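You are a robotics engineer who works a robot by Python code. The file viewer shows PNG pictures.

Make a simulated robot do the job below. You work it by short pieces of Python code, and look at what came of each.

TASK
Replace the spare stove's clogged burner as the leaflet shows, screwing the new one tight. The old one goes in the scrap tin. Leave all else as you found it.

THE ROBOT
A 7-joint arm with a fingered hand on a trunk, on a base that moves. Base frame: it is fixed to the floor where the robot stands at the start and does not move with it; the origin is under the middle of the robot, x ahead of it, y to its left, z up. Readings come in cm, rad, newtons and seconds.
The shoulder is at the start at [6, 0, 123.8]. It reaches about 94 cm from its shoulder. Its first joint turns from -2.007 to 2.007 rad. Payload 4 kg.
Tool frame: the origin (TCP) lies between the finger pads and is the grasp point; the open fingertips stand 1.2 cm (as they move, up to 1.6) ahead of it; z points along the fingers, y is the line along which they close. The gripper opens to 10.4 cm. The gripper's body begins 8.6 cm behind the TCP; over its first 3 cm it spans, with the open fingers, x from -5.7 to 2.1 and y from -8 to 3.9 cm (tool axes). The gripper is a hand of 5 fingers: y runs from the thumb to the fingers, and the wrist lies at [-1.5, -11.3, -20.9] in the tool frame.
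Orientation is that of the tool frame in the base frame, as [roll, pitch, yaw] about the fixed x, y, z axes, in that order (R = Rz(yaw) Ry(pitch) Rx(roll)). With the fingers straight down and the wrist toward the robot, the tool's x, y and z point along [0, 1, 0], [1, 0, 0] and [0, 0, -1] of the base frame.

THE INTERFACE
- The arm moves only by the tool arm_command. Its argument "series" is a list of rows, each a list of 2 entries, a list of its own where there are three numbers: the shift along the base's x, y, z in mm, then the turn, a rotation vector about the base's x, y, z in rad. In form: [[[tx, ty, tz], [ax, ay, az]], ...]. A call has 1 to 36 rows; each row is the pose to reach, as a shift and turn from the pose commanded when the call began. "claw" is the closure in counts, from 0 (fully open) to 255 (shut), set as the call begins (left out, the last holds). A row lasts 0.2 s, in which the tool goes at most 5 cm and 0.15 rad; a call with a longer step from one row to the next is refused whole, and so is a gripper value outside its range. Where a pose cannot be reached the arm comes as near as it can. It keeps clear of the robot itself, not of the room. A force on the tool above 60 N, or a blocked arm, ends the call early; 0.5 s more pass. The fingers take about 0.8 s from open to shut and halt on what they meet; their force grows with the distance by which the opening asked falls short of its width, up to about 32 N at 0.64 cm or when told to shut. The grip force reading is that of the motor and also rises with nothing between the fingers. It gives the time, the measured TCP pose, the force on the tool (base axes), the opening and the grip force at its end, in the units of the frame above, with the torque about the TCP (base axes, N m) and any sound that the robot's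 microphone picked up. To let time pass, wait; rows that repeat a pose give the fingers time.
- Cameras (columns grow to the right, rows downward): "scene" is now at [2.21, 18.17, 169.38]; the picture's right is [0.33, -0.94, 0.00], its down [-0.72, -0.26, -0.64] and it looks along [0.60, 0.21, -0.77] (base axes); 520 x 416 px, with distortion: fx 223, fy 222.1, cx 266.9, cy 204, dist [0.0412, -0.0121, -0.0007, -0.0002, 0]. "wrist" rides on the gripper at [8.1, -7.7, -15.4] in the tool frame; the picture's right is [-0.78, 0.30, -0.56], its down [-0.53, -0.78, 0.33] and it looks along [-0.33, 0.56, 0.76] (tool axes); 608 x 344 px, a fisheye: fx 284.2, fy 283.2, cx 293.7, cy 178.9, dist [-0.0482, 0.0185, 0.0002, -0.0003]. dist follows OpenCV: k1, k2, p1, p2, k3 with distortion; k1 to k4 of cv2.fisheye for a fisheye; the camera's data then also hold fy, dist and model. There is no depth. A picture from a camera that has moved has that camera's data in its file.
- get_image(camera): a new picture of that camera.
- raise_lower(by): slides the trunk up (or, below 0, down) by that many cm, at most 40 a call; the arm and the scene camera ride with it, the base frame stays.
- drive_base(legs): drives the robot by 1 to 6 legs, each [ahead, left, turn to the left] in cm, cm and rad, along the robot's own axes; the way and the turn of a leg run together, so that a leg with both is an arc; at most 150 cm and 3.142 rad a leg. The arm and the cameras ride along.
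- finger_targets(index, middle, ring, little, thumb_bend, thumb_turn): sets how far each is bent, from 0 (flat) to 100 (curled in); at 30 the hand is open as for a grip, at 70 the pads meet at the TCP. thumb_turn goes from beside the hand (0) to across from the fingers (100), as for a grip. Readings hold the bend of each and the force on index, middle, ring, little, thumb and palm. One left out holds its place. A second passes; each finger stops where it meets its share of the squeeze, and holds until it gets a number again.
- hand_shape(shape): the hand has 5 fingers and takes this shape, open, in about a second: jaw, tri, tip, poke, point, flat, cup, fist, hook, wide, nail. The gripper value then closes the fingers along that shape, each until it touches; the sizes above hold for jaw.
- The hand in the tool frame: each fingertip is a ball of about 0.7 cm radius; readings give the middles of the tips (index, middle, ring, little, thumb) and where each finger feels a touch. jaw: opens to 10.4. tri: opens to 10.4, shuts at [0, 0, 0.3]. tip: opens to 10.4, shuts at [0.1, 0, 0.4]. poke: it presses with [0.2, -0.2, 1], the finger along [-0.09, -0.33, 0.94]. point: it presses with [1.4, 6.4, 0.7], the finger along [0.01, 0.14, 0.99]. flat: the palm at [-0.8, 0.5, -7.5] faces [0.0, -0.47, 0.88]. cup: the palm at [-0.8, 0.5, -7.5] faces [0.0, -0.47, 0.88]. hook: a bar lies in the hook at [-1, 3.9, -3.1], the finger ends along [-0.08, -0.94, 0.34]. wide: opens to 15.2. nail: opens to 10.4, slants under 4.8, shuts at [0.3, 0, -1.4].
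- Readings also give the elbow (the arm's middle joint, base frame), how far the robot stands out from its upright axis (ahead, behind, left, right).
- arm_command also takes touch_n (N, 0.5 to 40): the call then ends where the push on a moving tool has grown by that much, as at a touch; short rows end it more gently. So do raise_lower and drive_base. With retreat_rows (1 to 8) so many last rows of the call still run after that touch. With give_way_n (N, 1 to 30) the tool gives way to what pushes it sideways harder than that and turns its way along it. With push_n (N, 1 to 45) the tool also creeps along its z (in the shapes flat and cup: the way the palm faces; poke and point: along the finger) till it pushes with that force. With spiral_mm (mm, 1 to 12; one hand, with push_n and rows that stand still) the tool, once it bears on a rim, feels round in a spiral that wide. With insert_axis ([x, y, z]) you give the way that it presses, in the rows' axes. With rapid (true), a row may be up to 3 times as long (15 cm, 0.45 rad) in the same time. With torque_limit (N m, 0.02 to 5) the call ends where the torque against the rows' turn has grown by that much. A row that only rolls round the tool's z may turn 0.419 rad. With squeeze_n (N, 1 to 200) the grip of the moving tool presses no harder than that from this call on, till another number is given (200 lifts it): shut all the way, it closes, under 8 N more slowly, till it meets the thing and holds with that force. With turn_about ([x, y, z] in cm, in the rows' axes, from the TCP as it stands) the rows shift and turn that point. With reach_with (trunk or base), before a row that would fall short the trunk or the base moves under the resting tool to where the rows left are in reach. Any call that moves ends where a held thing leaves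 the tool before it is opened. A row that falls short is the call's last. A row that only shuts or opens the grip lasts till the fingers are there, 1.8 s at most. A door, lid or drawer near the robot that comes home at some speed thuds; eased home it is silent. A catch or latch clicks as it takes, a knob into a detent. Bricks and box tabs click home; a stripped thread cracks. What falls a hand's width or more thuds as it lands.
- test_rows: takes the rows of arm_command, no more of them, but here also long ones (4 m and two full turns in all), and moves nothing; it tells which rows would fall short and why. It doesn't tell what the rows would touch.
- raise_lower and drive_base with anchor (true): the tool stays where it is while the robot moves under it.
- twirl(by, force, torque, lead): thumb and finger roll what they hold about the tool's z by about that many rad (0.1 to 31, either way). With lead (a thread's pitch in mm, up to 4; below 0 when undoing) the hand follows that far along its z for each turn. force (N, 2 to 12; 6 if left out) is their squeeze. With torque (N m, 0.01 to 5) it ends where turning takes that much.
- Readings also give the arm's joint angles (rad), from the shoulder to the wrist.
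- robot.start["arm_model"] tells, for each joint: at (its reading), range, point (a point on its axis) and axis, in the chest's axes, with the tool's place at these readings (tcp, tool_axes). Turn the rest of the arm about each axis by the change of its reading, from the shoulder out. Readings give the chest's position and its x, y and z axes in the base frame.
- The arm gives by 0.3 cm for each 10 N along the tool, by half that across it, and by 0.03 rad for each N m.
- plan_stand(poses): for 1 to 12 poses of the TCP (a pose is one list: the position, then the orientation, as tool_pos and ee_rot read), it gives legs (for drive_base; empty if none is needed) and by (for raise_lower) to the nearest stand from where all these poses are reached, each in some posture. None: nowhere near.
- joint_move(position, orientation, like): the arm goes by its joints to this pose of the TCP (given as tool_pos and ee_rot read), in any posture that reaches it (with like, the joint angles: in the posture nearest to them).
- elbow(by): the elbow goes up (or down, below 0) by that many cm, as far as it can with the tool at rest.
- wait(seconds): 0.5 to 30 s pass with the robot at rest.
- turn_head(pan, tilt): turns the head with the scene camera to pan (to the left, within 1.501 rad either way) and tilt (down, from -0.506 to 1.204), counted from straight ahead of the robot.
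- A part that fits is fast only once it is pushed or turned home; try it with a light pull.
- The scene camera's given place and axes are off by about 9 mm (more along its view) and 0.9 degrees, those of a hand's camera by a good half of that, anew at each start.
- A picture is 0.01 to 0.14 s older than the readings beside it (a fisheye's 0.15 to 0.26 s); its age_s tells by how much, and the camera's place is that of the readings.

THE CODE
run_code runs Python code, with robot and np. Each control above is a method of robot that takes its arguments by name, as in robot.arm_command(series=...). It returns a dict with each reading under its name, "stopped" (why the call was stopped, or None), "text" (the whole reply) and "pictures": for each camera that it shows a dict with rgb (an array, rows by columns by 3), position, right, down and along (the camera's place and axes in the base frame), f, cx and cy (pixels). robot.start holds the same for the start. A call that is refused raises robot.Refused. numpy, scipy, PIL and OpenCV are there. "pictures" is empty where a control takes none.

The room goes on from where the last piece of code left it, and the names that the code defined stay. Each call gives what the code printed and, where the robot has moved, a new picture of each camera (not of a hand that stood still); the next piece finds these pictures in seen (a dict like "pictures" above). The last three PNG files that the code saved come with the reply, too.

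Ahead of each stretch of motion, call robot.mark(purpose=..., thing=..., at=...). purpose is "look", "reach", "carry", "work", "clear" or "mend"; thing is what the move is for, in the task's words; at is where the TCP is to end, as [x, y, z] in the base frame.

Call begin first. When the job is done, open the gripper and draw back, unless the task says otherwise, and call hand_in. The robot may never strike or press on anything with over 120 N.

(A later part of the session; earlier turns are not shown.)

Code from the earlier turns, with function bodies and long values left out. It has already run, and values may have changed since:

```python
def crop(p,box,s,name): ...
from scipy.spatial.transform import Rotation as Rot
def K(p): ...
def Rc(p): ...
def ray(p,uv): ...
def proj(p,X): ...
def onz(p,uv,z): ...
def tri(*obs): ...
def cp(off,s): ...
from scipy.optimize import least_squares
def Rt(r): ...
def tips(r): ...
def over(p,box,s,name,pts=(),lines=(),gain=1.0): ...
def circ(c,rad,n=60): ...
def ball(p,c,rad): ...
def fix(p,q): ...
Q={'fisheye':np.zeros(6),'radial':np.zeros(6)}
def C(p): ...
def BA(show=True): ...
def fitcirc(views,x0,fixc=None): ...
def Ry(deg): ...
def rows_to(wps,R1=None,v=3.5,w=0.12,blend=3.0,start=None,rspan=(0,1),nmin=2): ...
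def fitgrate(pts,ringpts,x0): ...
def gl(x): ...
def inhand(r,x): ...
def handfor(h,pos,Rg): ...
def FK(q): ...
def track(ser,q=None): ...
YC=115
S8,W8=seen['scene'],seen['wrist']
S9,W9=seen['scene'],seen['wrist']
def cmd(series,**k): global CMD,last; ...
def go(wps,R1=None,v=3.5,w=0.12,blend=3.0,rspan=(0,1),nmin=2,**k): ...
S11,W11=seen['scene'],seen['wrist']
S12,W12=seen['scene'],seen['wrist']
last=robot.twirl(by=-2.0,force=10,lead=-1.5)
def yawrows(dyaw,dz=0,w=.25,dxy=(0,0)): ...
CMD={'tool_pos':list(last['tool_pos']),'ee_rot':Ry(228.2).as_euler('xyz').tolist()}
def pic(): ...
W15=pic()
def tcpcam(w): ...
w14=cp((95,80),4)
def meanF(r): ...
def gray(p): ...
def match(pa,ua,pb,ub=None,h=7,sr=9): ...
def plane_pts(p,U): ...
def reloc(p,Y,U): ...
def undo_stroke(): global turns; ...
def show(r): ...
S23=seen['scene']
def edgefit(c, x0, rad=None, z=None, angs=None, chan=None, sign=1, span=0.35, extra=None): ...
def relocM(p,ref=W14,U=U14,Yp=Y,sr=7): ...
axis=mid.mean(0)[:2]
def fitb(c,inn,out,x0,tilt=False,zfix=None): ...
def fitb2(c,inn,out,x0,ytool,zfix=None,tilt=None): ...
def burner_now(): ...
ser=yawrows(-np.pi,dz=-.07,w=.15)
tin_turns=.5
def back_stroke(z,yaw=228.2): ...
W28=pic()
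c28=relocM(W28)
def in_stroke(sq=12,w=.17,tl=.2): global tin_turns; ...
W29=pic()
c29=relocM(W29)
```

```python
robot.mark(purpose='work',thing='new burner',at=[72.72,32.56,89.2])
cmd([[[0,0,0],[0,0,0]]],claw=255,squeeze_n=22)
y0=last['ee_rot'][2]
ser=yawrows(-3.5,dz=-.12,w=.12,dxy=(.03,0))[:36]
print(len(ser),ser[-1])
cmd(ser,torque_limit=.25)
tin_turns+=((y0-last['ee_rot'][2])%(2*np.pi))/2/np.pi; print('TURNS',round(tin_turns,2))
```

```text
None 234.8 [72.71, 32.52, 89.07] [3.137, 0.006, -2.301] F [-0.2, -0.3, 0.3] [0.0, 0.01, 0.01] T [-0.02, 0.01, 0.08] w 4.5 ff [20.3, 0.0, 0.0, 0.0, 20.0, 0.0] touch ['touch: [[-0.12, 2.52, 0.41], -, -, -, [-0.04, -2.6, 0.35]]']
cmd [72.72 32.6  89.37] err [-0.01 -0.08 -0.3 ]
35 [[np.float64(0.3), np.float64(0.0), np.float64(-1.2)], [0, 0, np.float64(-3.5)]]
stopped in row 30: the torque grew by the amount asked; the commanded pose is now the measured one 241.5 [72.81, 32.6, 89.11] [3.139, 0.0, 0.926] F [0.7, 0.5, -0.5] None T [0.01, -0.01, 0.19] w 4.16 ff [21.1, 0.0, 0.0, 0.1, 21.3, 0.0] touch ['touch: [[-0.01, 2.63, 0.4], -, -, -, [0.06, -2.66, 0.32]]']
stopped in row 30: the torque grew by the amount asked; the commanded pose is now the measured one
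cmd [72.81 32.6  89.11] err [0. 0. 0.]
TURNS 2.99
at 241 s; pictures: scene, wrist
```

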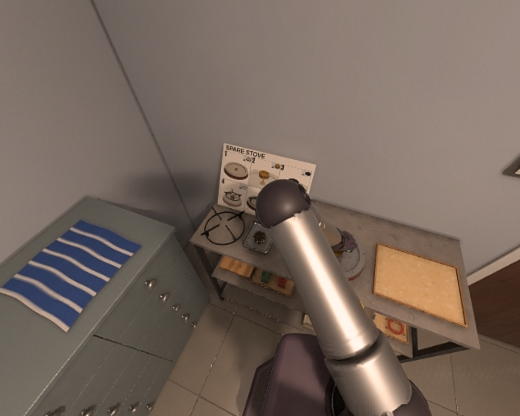

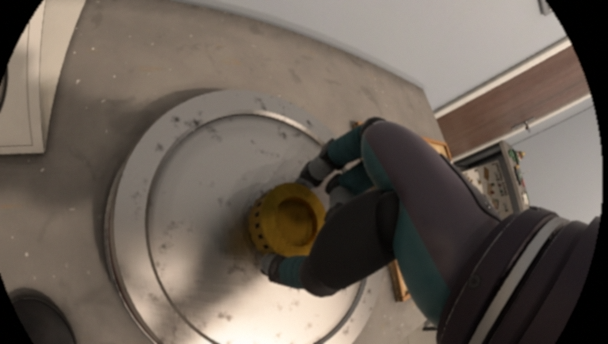

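```python
W30=seen['wrist']; r30=last
mk15=[w14(*u) for u in[(288,184),(226,304),(821,162),(722,222),(368,192),(625,95),(267,705),(525,963),(1087,826),(597,256),(560,772)]]
Y15=plane_pts(W15,mk15)
def stove_rot(p):
    M=[match(W15,u,p,proj(C(p),y),sr=12) for u,y in zip(mk15,Y15)]; ok=np.array([m[1]>.75 for m in M])
    Z=np.array([onz(C(p),m[0],y[2]) for m,y in zip(M,Y15)])[ok,:2]; A=Y15[ok,:2]
    f=lambda x:((A-axis)@Rot.from_rotvec([0,0,x[2]]).as_matrix()[:2,:2].T+axis+x[:2]-Z).ravel()
    s=least_squares(f,np.zeros(3),loss='soft_l1',f_scale=.1); print('stove shift',s.x[:2].round(2),'turn deg',np.degrees(s.x[2]).round(1),ok.sum()); return s.x
stove_rot(W30)
over(C(W30),(95,80,400,344),4,'a.png',pts=Y15)
```

```text
stove shift [0.11 0.17] turn deg 1.4 11
at 241 s; pictures: a.png
```

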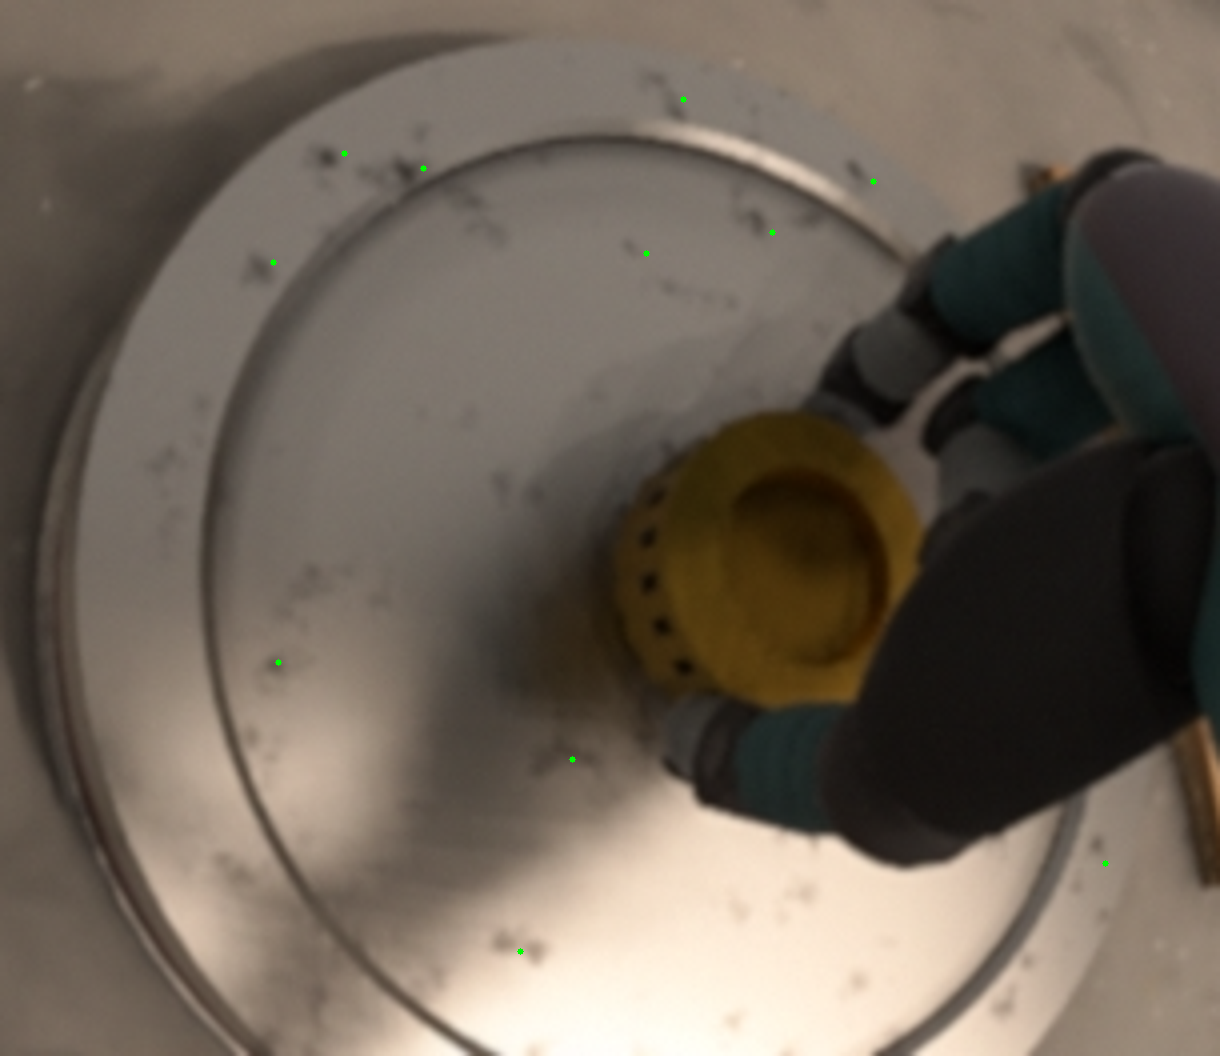

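```python
robot.mark(purpose='work',thing='new burner',at=[72.8,32.6,89.1])
cmd([[[0,0,0],[0,0,-.025*k]] for k in range(1,17)],torque_limit=.32,squeeze_n=28)
W31=pic(); stove_rot(W31)
print([(match(W30,u,W31,h=5,sr=8)[0]-u).round(1).tolist() for u in [w14(648,580),w14(662,625)]])
```

```text
stopped in row 9: the torque grew by the amount asked; the commanded pose is now the measured one 244.1 [72.79, 32.63, 89.11] [3.135, 0.003, 0.744] F [-2.1, -1.7, -0.9] None T [0.0, -0.04, 0.56] w 4.05 ff [28.2, 0.0, 0.0, 0.1, 29.2, 0.0] touch ['touch: [[0.35, 2.6, 0.38], -, -, -, [-0.15, -2.6, 0.29]]']
stopped in row 9: the torque grew by the amount asked; the commanded pose is now the measured one
cmd [72.79 32.63 89.11] err [0. 0. 0.]
stove shift [0.04 0.12] turn deg 0.6 11
[[1.8, 5.8], [3.2, 5.4]]
at 244 s; pictures: scene, wrist
```

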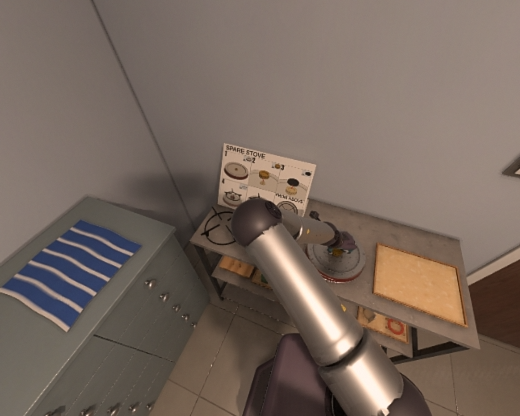

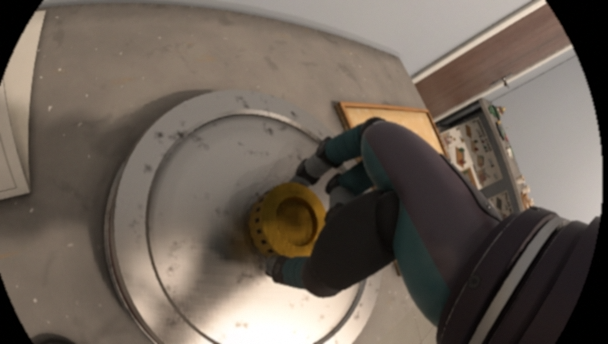

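```python
print(onz(C(W12),(95,106),85.0),tri((C(W12),(95,107)),(C(S23),(287.3,251.0))))
robot.mark(purpose='clear',thing='new burner',at=[72.8,32.6,94])
cmd([[[0,0,0],[0,0,0]]],claw=72)
capP=np.array([67.7,51.15])
robot.mark(purpose='reach',thing='burner cap',at=[*capP,85.3])
go([[72.8,32.6,95],[68.5,48,94],[*capP,89.5]],Ry(YC),v=3.0,w=.14,blend=4,rspan=(.08,.9))
last=robot.hand_shape(shape='tri'); show(last)
```

```text
[67.73375688 51.12853477 85.        ] (array([67.71, 51.25, 84.51]), [0.1, 0.1])
None 245.5 [72.85, 32.64, 89.14] [3.136, 0.004, 0.727] F [0.7, -0.4, 0.6] [-0.17, -0.36, -0.08] T [-0.01, 0.01, 0.01] w 7.4 ff [0.0, 0.0, 0.0, 0.0, 0.0, 0.2] touch []
cmd [72.79 32.63 89.11] err [0.06 0.01 0.03]
None 249.0 [67.6, 51.16, 89.58] [-3.139, -0.004, 1.989] F [-0.6, -0.3, -0.5] None T [0.0, 0.01, -0.02] w 7.39 ff [0.0, 0.0, 0.1, 0.1, 0.1, 0.0] touch []
cmd [67.7  51.15 89.5 ] err [-0.1   0.01  0.08]
None 249.9 [67.59, 51.15, 89.56] [-3.139, -0.004, 1.989] F [0.2, -0.8, -0.4] None T [0.0, -0.01, -0.01] w 9.77 ff [0.1, 0.1, 0.0, 0.1, 0.0, 0.0] touch []
at 250 s; pictures: scene, wrist
```

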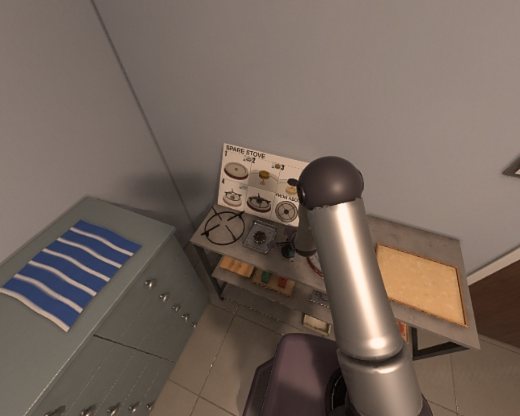

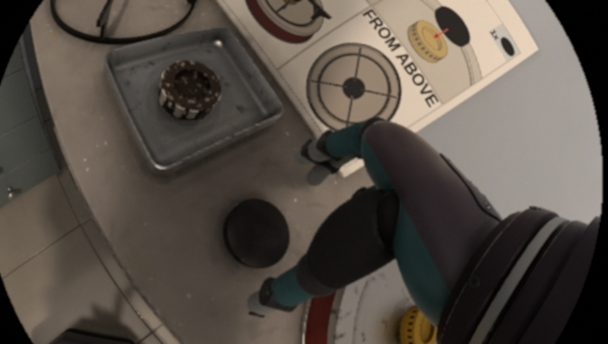

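```python
W32=seen['wrist']; r32=last
over(C(W32),(200,180,310,285),11,'a.png',lines=[circ([*capP,85.15],2.8),circ([*capP,84.7],2.8)],gain=2.2)
over(C(W12),(55,70,135,145),14,'b.png',lines=[circ([*capP,85.15],2.8),circ([*capP,84.7],2.8)],gain=2.2)
over(C(W11),(230,170,340,275),11,'c.png',lines=[circ([*capP,85.15],2.8),circ([*capP,84.7],2.8)],gain=2.2)
```

```text
at 250 s; pictures: a.png, b.png, c.png
```

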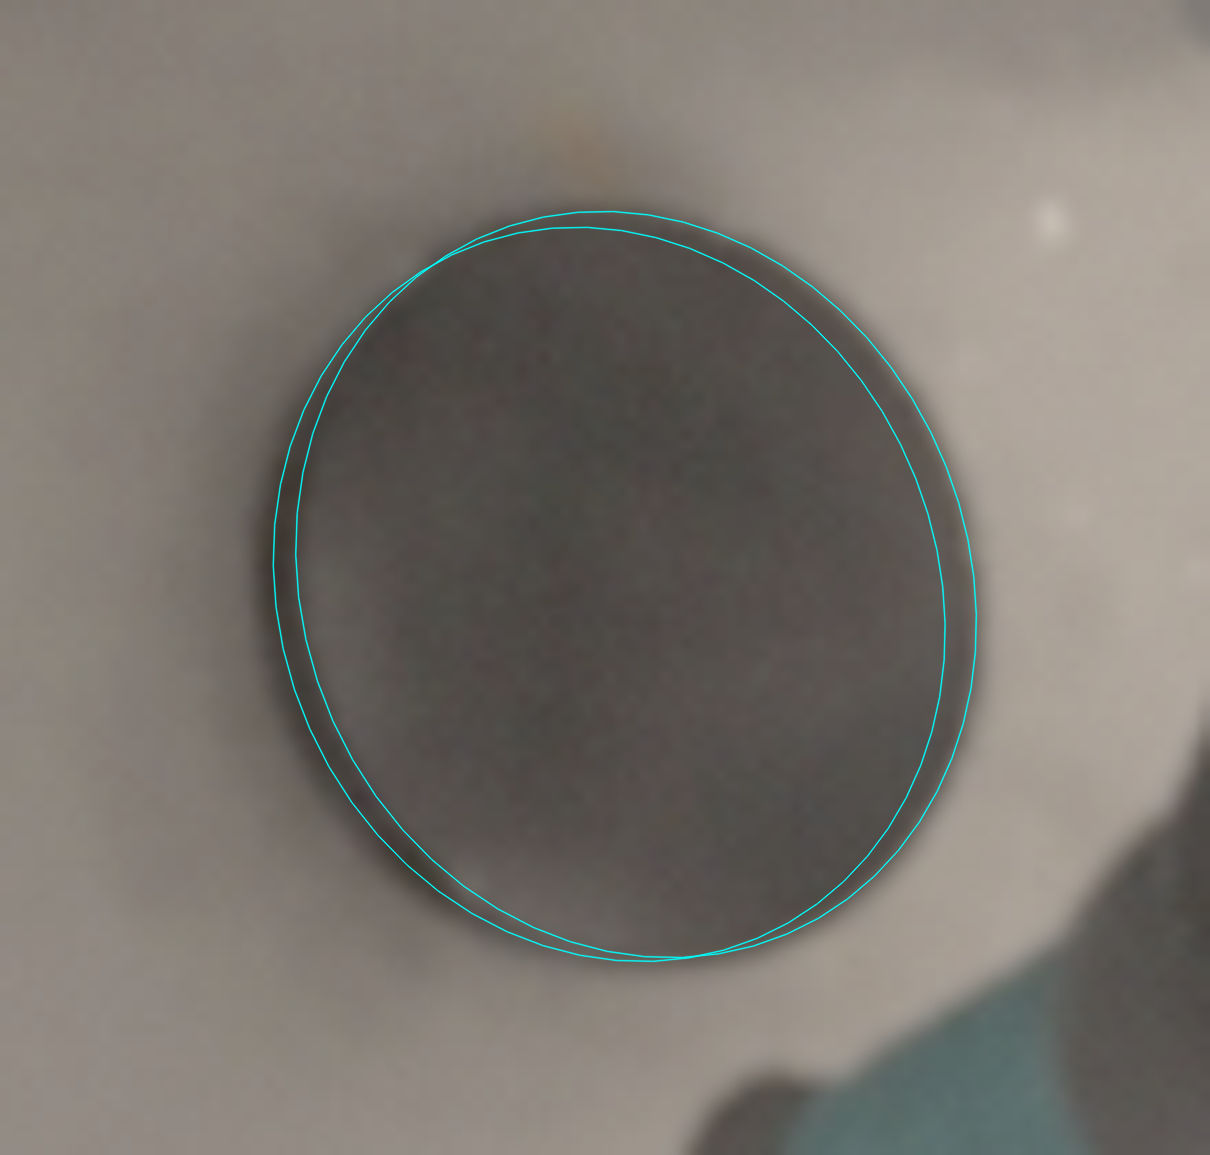

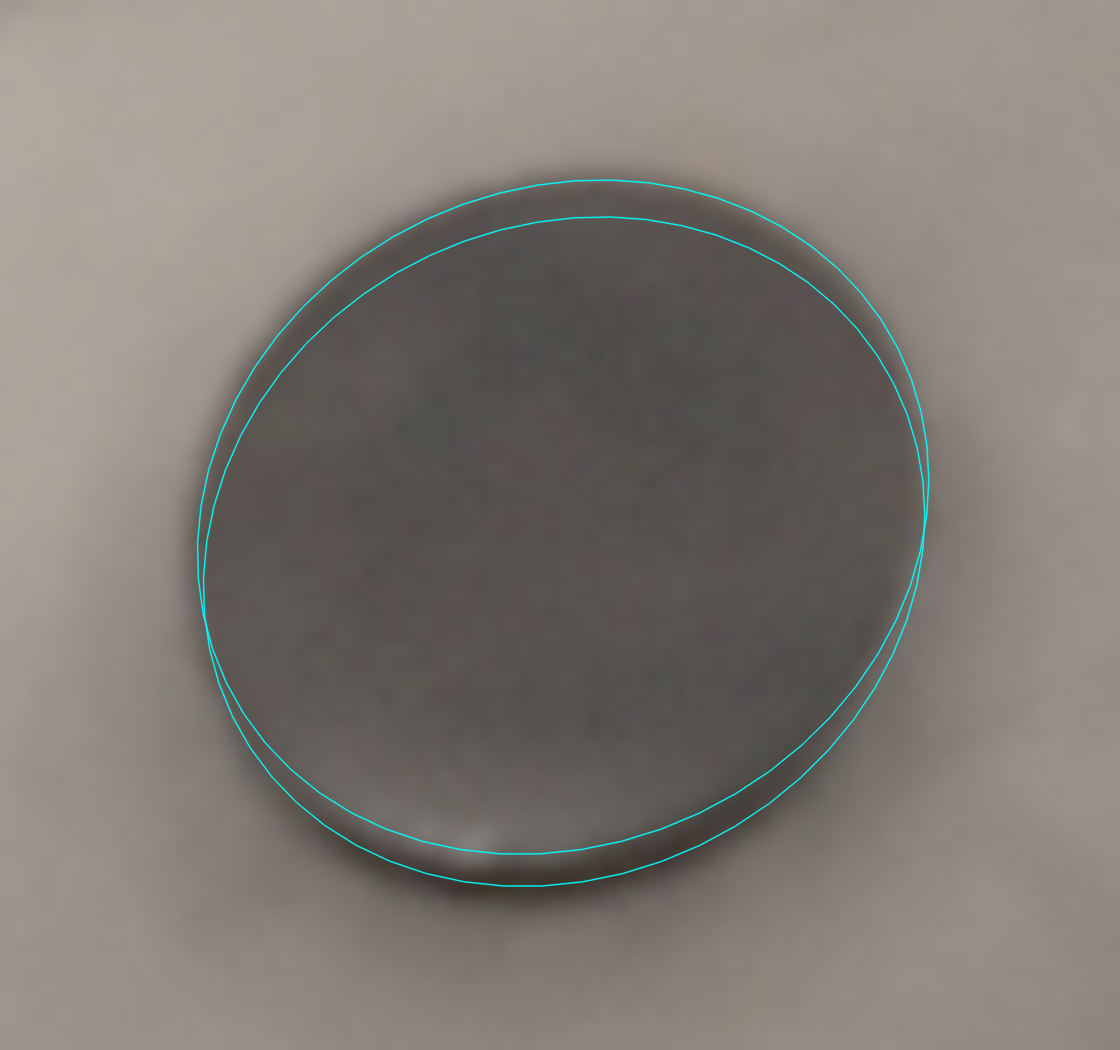

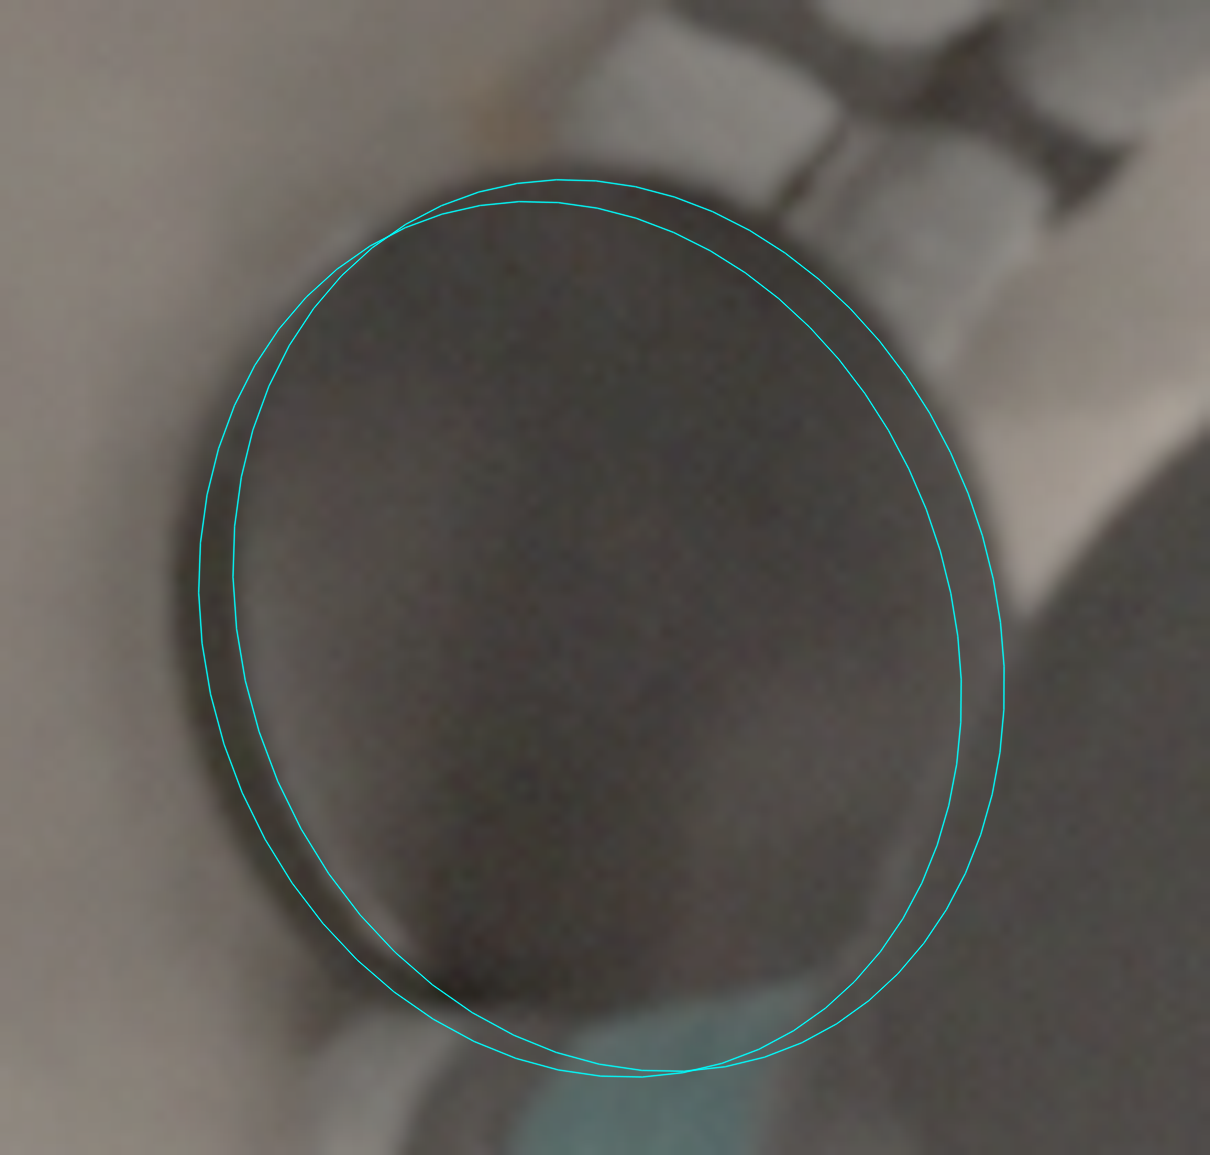

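```python
robot.mark(purpose='reach',thing='burner cap',at=[67.8,51.2,85.3])
go([[67.85,51.2,85.25]],Ry(YC),v=1.2,claw=70,touch_n=3)
cmd([[[0,0,0],[0,0,0]]],claw=255,squeeze_n=10)
W33=pic(); r33=last
```

```text
None 252.2 [67.79, 51.09, 85.35] [-3.139, -0.004, 1.989] F [-0.5, 1.0, -0.4] None T [0.0, -0.01, 0.0] w 7.55 ff [0.0, 0.1, 0.0, 0.0, 0.1, 0.0] touch []
cmd [67.85 51.2  85.25] err [-0.06 -0.11  0.1 ]
None 254.2 [67.78, 51.07, 85.31] [-3.139, -0.004, 1.989] F [0.1, -0.4, 0.2] [-0.04, 0.05, 0.03] T [0.0, 0.02, 0.02] w 4.96 ff [5.0, 4.7, 0.1, 0.0, 9.3, 0.0] touch ['touch: [[0.76, 2.55, 0.35], [-0.79, 2.47, 0.39], -, -, [0.12, -3.16, 0.34]]']
cmd [67.85 51.2  85.25] err [-0.07 -0.13  0.06]
at 254 s; pictures: scene, wrist
```

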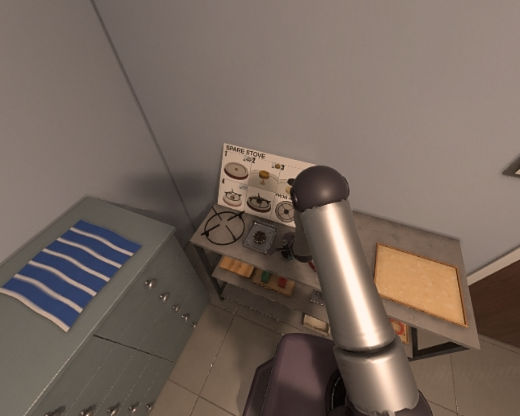

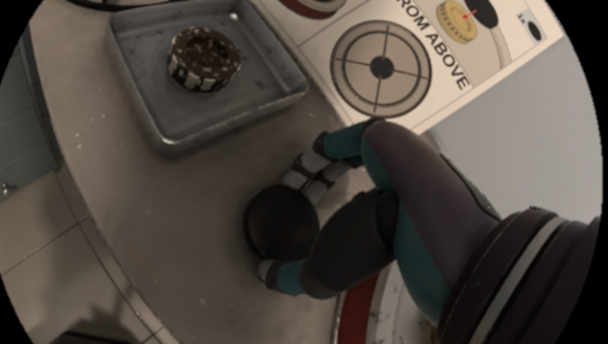

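```python
robot.mark(purpose='carry',thing='burner cap',at=[73.0,32.65,90.4])
go([[67.85,51.2,94],[73.05,32.7,94],[73.05,32.7,91.6]],v=2.8,blend=4)
W34=pic(); r34=last
w8=cp((95,105),5)
mk8=[w8(*u) for u in[(745,138),(853,154),(150,447),(332,540),(515,525),(560,828),(660,890),(308,262),(490,1145),(545,1160),(310,1030),(475,265),(883,212)]]
Y8=plane_pts(W8,mk8)
c9=relocM(W9,W8,mk8,Y8); c34=relocM(W34,W8,mk8,Y8,sr=9)
z11=cp((230,170),11)
over(c9,(230,170,340,275),10,'a.png',lines=[circ([72.76,32.52,90.3],2.8),circ([72.76,32.52,89.8],2.8)],gain=2.2)
over(c34,(230,170,340,275),10,'b.png',lines=[circ([72.76,32.52,91.5],2.8),circ([72.76,32.52,91.0],2.8),circ([72.76,32.52,89.85],2.6)],gain=2.2)
print(tcpcam(fix(c9,-Q['fisheye']))[0].round(2),tcpcam(fix(c34,-Q['fisheye']))[0].round(2))
```

```text
None 257.6 [73.1, 32.84, 91.53] [-3.139, -0.004, 1.989] F [0.9, 0.0, -0.6] None T [0.01, -0.02, 0.0] w 4.97 ff [5.4, 4.7, 0.1, 0.1, 9.7, 0.1] touch ['touch: [[0.75, 2.65, 0.42], [-0.78, 2.48, 0.34], -, -, [0.08, -3.07, 0.34]]']
cmd [73.05 32.7  91.6 ] err [ 0.05  0.14 -0.07]
marks 9 reloc [-0.174 -0.058  0.16  -0.001 -0.     0.003] 0.6
marks 9 reloc [ 0.028 -0.018  0.012 -0.002 -0.     0.003] 0.4
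[73.01 32.77 90.14] [73.05 32.88 91.51]
at 258 s; pictures: scene, wrist, a.png, b.png
```

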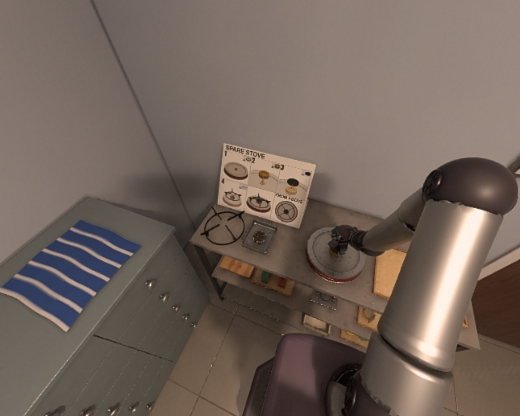

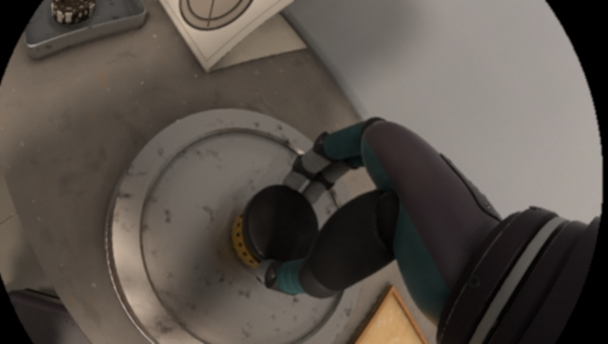

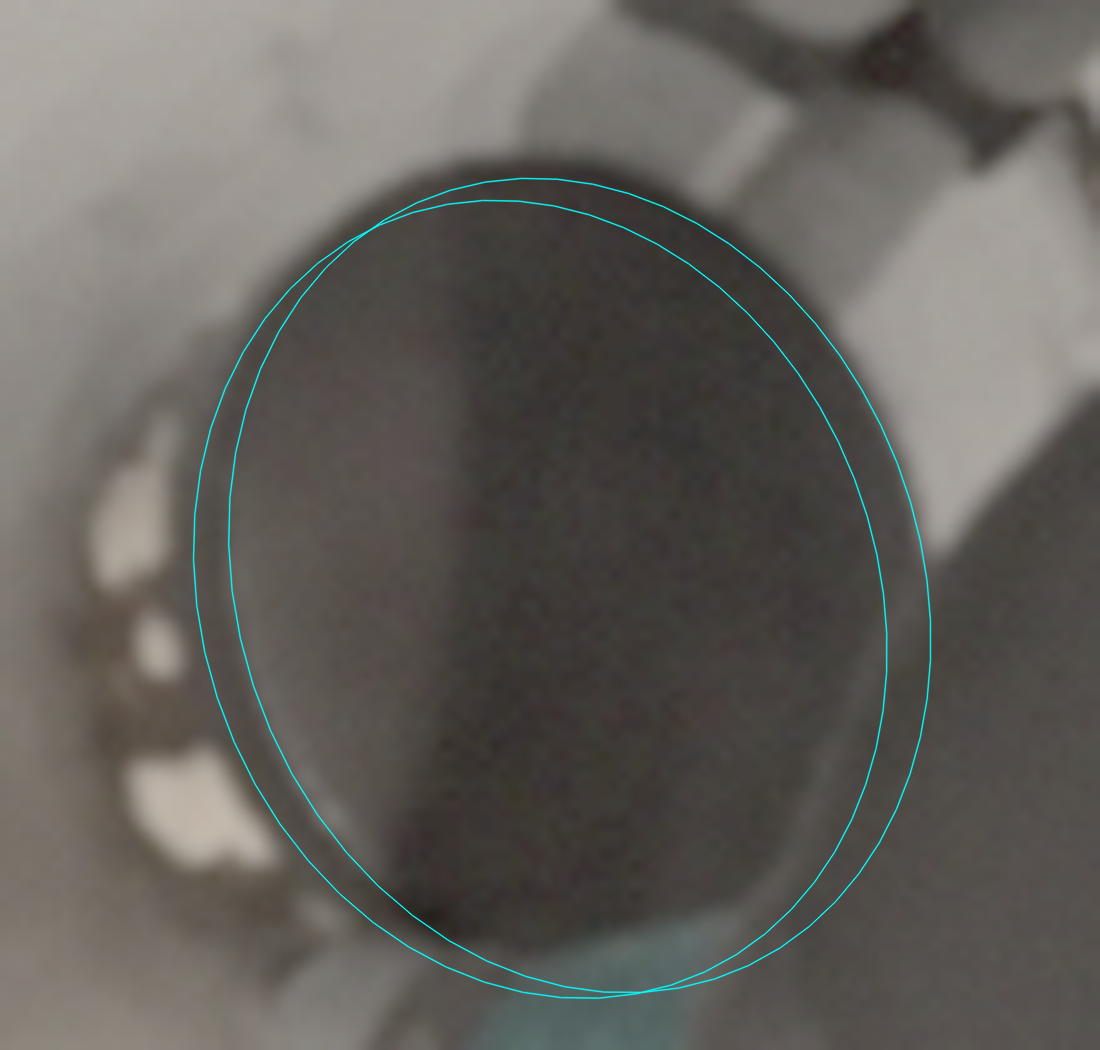

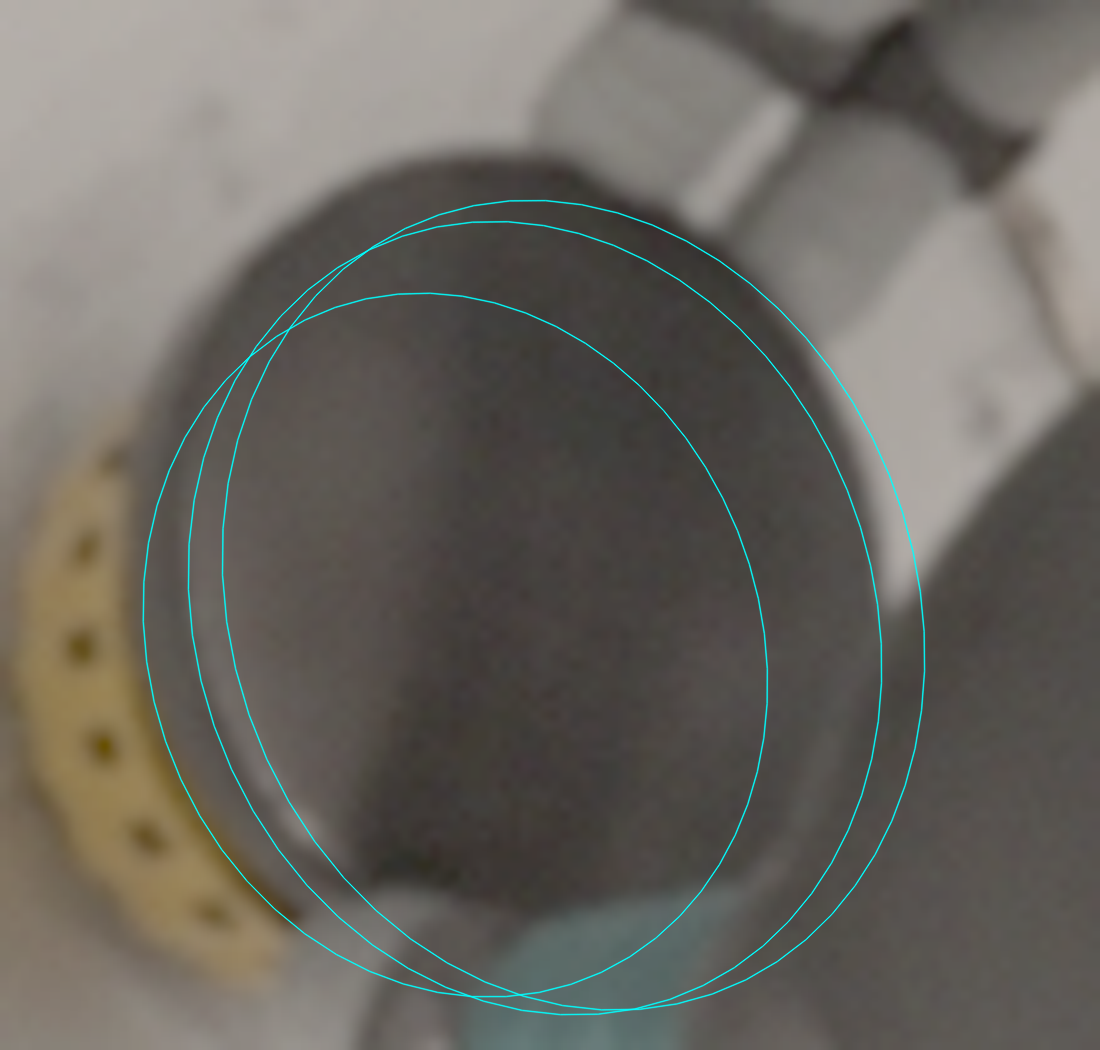

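```python
z10=cp((230,170),10)
u9=np.array(z10(572,572)); P9=onz(c9,u9,90.3)
for dz in(0,-.1,-.25):
    P34=onz(c34,u9+[-4.1,-1.0],90.3+(91.51-90.14)+dz); print(dz,(P9-P34).round(2))
print([match(W9,z10(*u),W34,h=6,sr=7) [0]-z10(*u) for u in[(520,160),(900,430),(300,780)]])
```

```text
0 [ 0.17 -0.35 -1.37]
-0.1 [ 0.11 -0.33 -1.27]
-0.25 [ 0.01 -0.3  -1.12]
[array([ 0.4, -0.4]), array([-4. ,  0.8]), array([-5.,  4.])]
at 258 s; pictures: none, as the robot has not moved
```

```python
p=np.array(CMD['tool_pos'])+[.08,-.33,0]
go([p+[0,0,-.45],p+[0,0,-1.9]],v=.3,blend=.2,touch_n=3)
W35=pic(); c35=relocM(W35,W8,mk8,Y8,sr=9); print(tcpcam(fix(c35,-Q['fisheye']))[0].round(2))
over(c35,(230,170,340,275),10,'b.png',lines=[circ([72.76,32.52,90.3],2.8),circ([72.76,32.52,89.8],2.8)],gain=2.2)
```

```text
stopped in row 7: the force on the tool changed by as much as was asked; the commanded pose now lies on the row's line, as far along as the tool got 259.6 [73.13, 32.3, 90.63] [-3.139, -0.004, 1.989] F [0.2, -0.1, -0.2] None T [-0.01, -0.01, -0.04] w 4.95 ff [5.0, 4.8, 0.1, 0.0, 9.9, 0.0] touch ['touch: [[0.78, 2.66, 0.45], [-0.75, 2.52, 0.38], -, -, [0.13, -3.12, 0.2]]']
stopped in row 7: the force on the tool changed by as much as was asked; the commanded pose now lies on the row's line, as far along as the tool got
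cmd [73.13 32.3  90.63] err [0. 0. 0.]
marks 11 reloc [ 0.054 -0.161 -0.076 -0.002 -0.009  0.001] 11.3
[73.13 32.43 90.62]
at 260 s; pictures: scene, wrist, b.png
```

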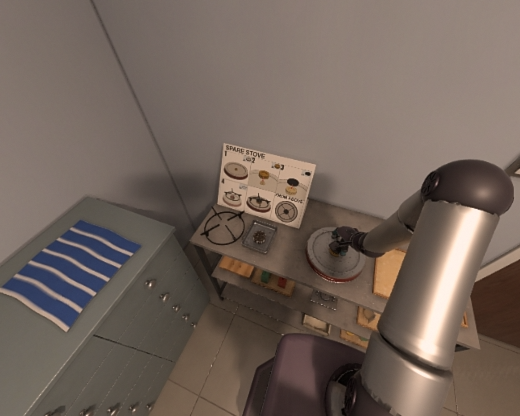

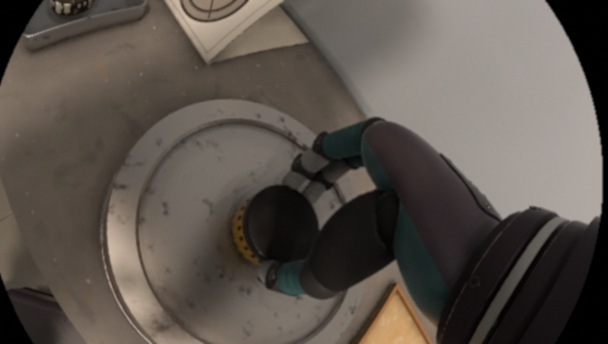

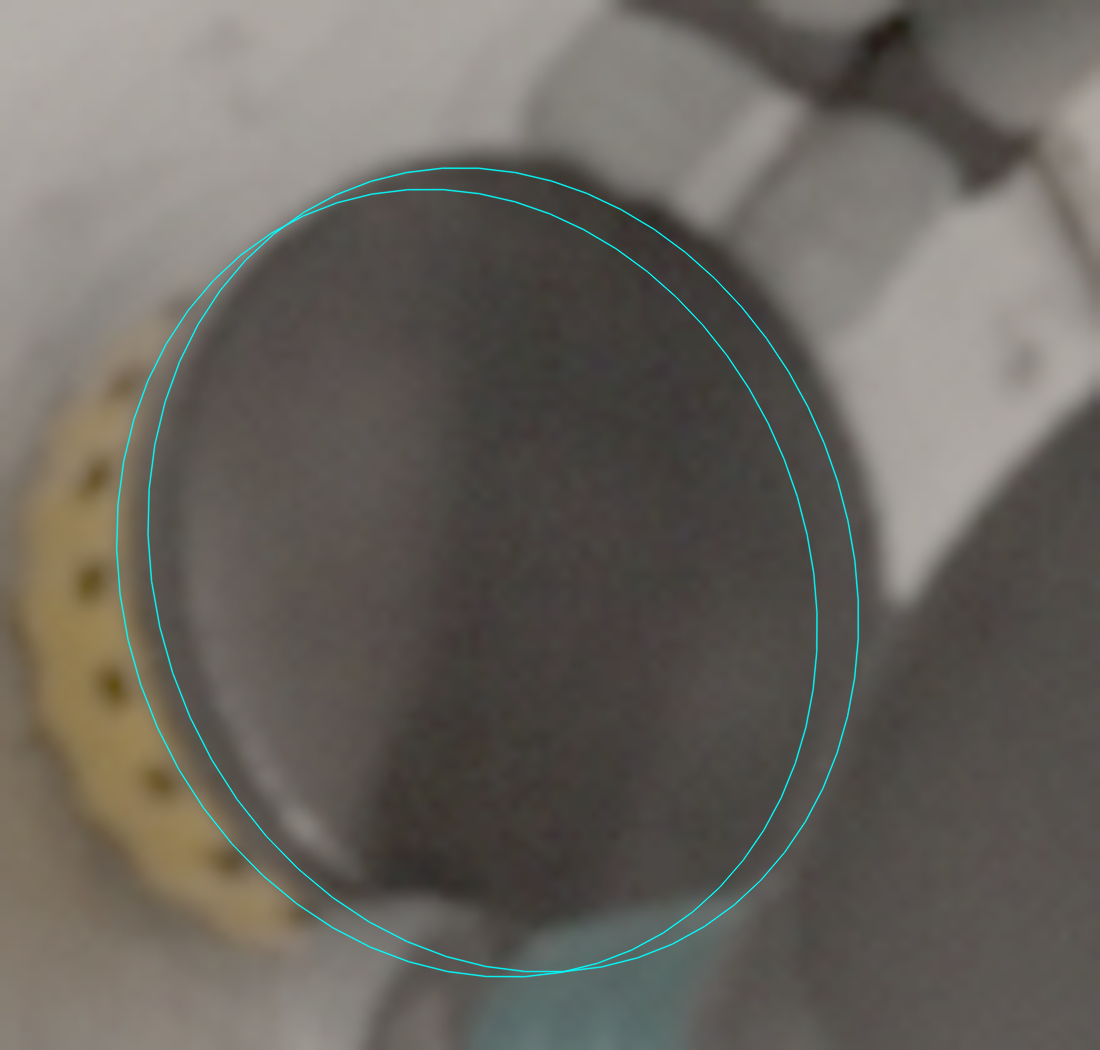

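```python
def relocR(p,ref,U,Yp,sr=8):
    M=[match(ref,u,p,proj(C(p),y),sr=sr) for u,y in zip(U,Yp)]; V=np.array([m[0] for m in M]); ok=np.array([m[1]>.8 for m in M])
    d=V-proj(C(p),Yp); med=np.median(d[ok],0); ok&=np.linalg.norm(d-med,axis=1)<4
    print('marks',ok.sum(),end=' '); return reloc(p,Yp[ok],V[ok])
mk8b=mk8+[w8(*u) for u in[(1040,688),(1068,543),(708,398),(632,468),(335,797),(432,940),(755,835),(232,590),(200,352),(665,1065)]]
Y8b=plane_pts(W8,mk8b)
c9=relocR(W9,W8,mk8b,Y8b); c35=relocR(W35,W8,mk8b,Y8b); c34=relocR(W34,W8,mk8b,Y8b)
for c in(c9,c34,c35): print(tcpcam(fix(c,-Q['fisheye']))[0].round(2))
def capfit(c,x0,angs=np.radians(np.r_[np.arange(-50,-5,8),np.arange(50,100,8)])):
    pass
over(c35,(225,170,335,275),10,'a.png',gain=2.2)
over(c9,(225,170,335,275),10,'b.png',gain=2.2)
```

```text
marks 15 reloc [-0.137 -0.054  0.197 -0.    -0.002  0.002] 1.3
marks 17 reloc [ 0.012 -0.08  -0.013  0.001 -0.008  0.004] 1.7
marks 15 reloc [ 0.051 -0.012  0.02  -0.001 -0.001  0.003] 1.0
[73.04 32.77 90.12]
[73.06 32.87 91.5 ]
[73.15 32.43 90.54]
at 260 s; pictures: a.png, b.png
```

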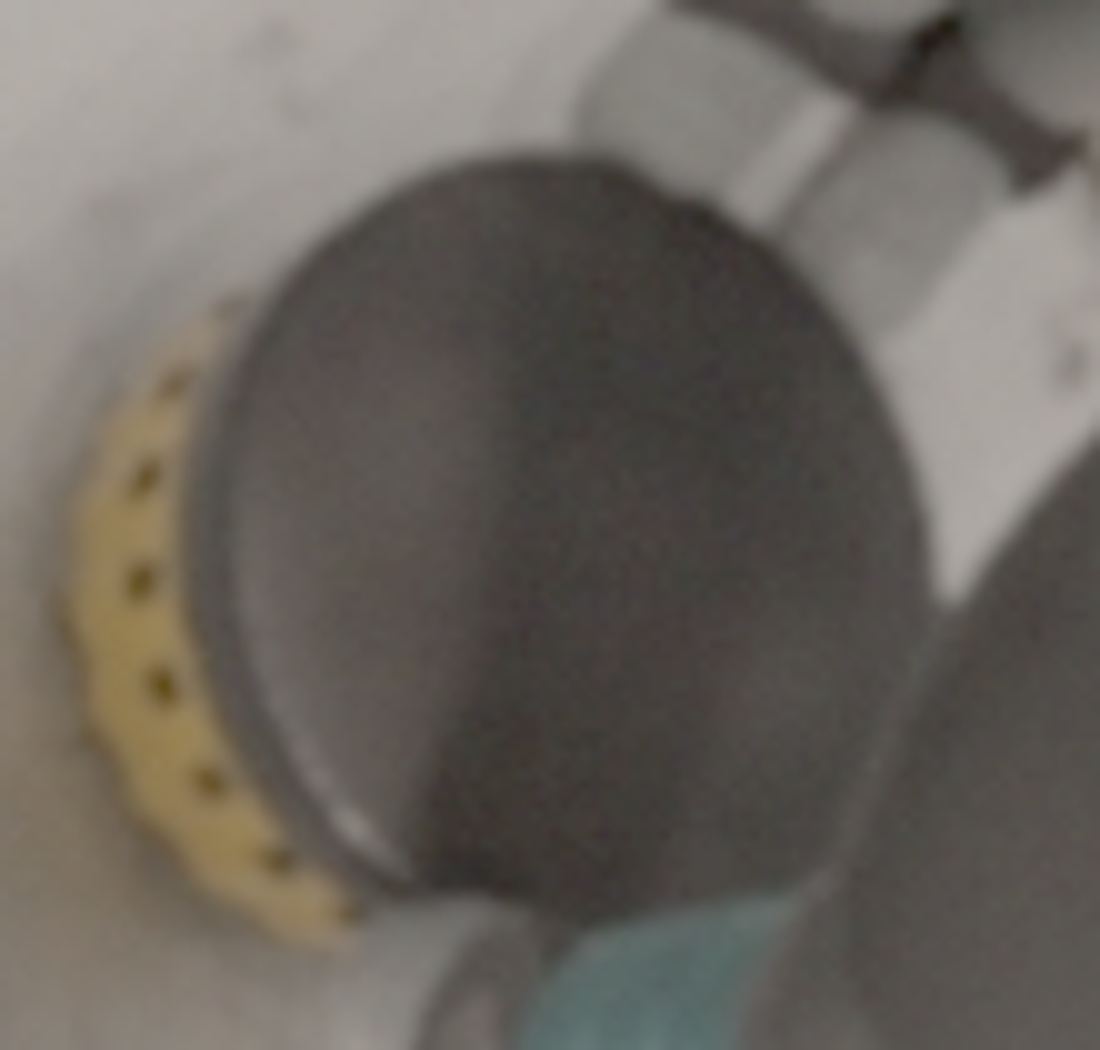

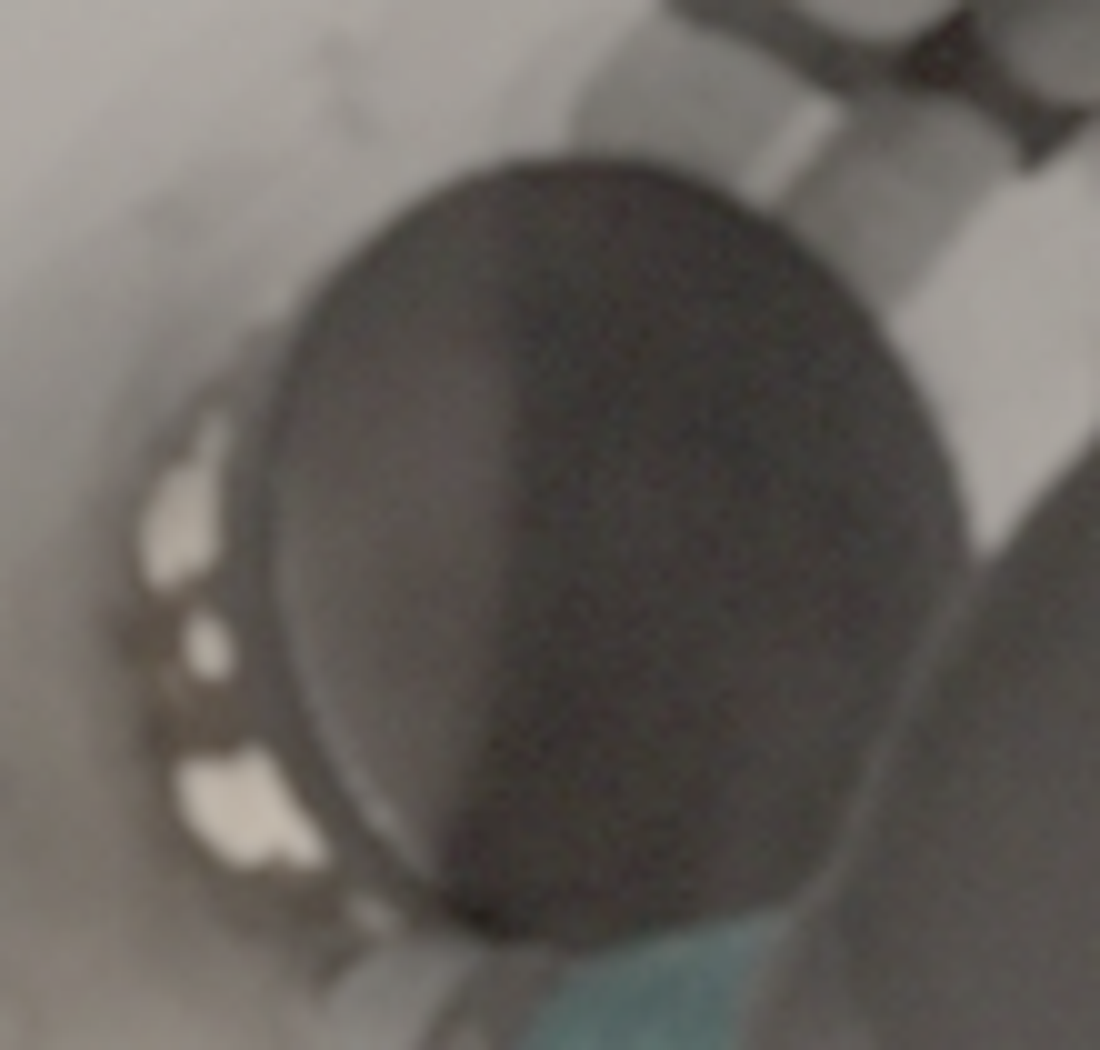

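```python
robot.mark(purpose='work',thing='burner cap',at=[73.1,32.5,90.3])
cmd([[[0,0,0],[0,0,0]]]*2,push_n=4,spiral_mm=3)
W36=pic(); c36=relocR(W36,W8,mk8b,Y8b); print(tcpcam(fix(c36,-Q['fisheye']))[0].round(2))
over(c36,(225,170,335,275),10,'a.png',lines=[circ([72.76,32.52,90.3],2.8),circ([72.76,32.52,89.8],2.8)],gain=2.2)
```

```text
None 276.6 [73.22, 32.55, 90.7] [-3.137, -0.006, 1.991] F [-1.4, -0.6, -1.5] [-0.67, 0.02, 1.85] T [0.01, 0.02, 0.0] w 4.9 ff [4.8, 4.1, 0.0, 0.0, 10.4, 0.1] touch ['touch: [[0.77, 2.5, 0.42], [-0.83, 2.43, 0.38], -, -, [0.11, -3.22, 0.32]]']
the tool went since the first touch: [0.14, 0.13, 0.05]
cmd [73.22 32.55 90.7 ] err [0. 0. 0.]
marks 15 reloc [-0.187  0.141  0.1   -0.001 -0.002  0.003] 1.1
[73.29 32.59 90.5 ]
at 277 s; pictures: scene, wrist, a.png
```

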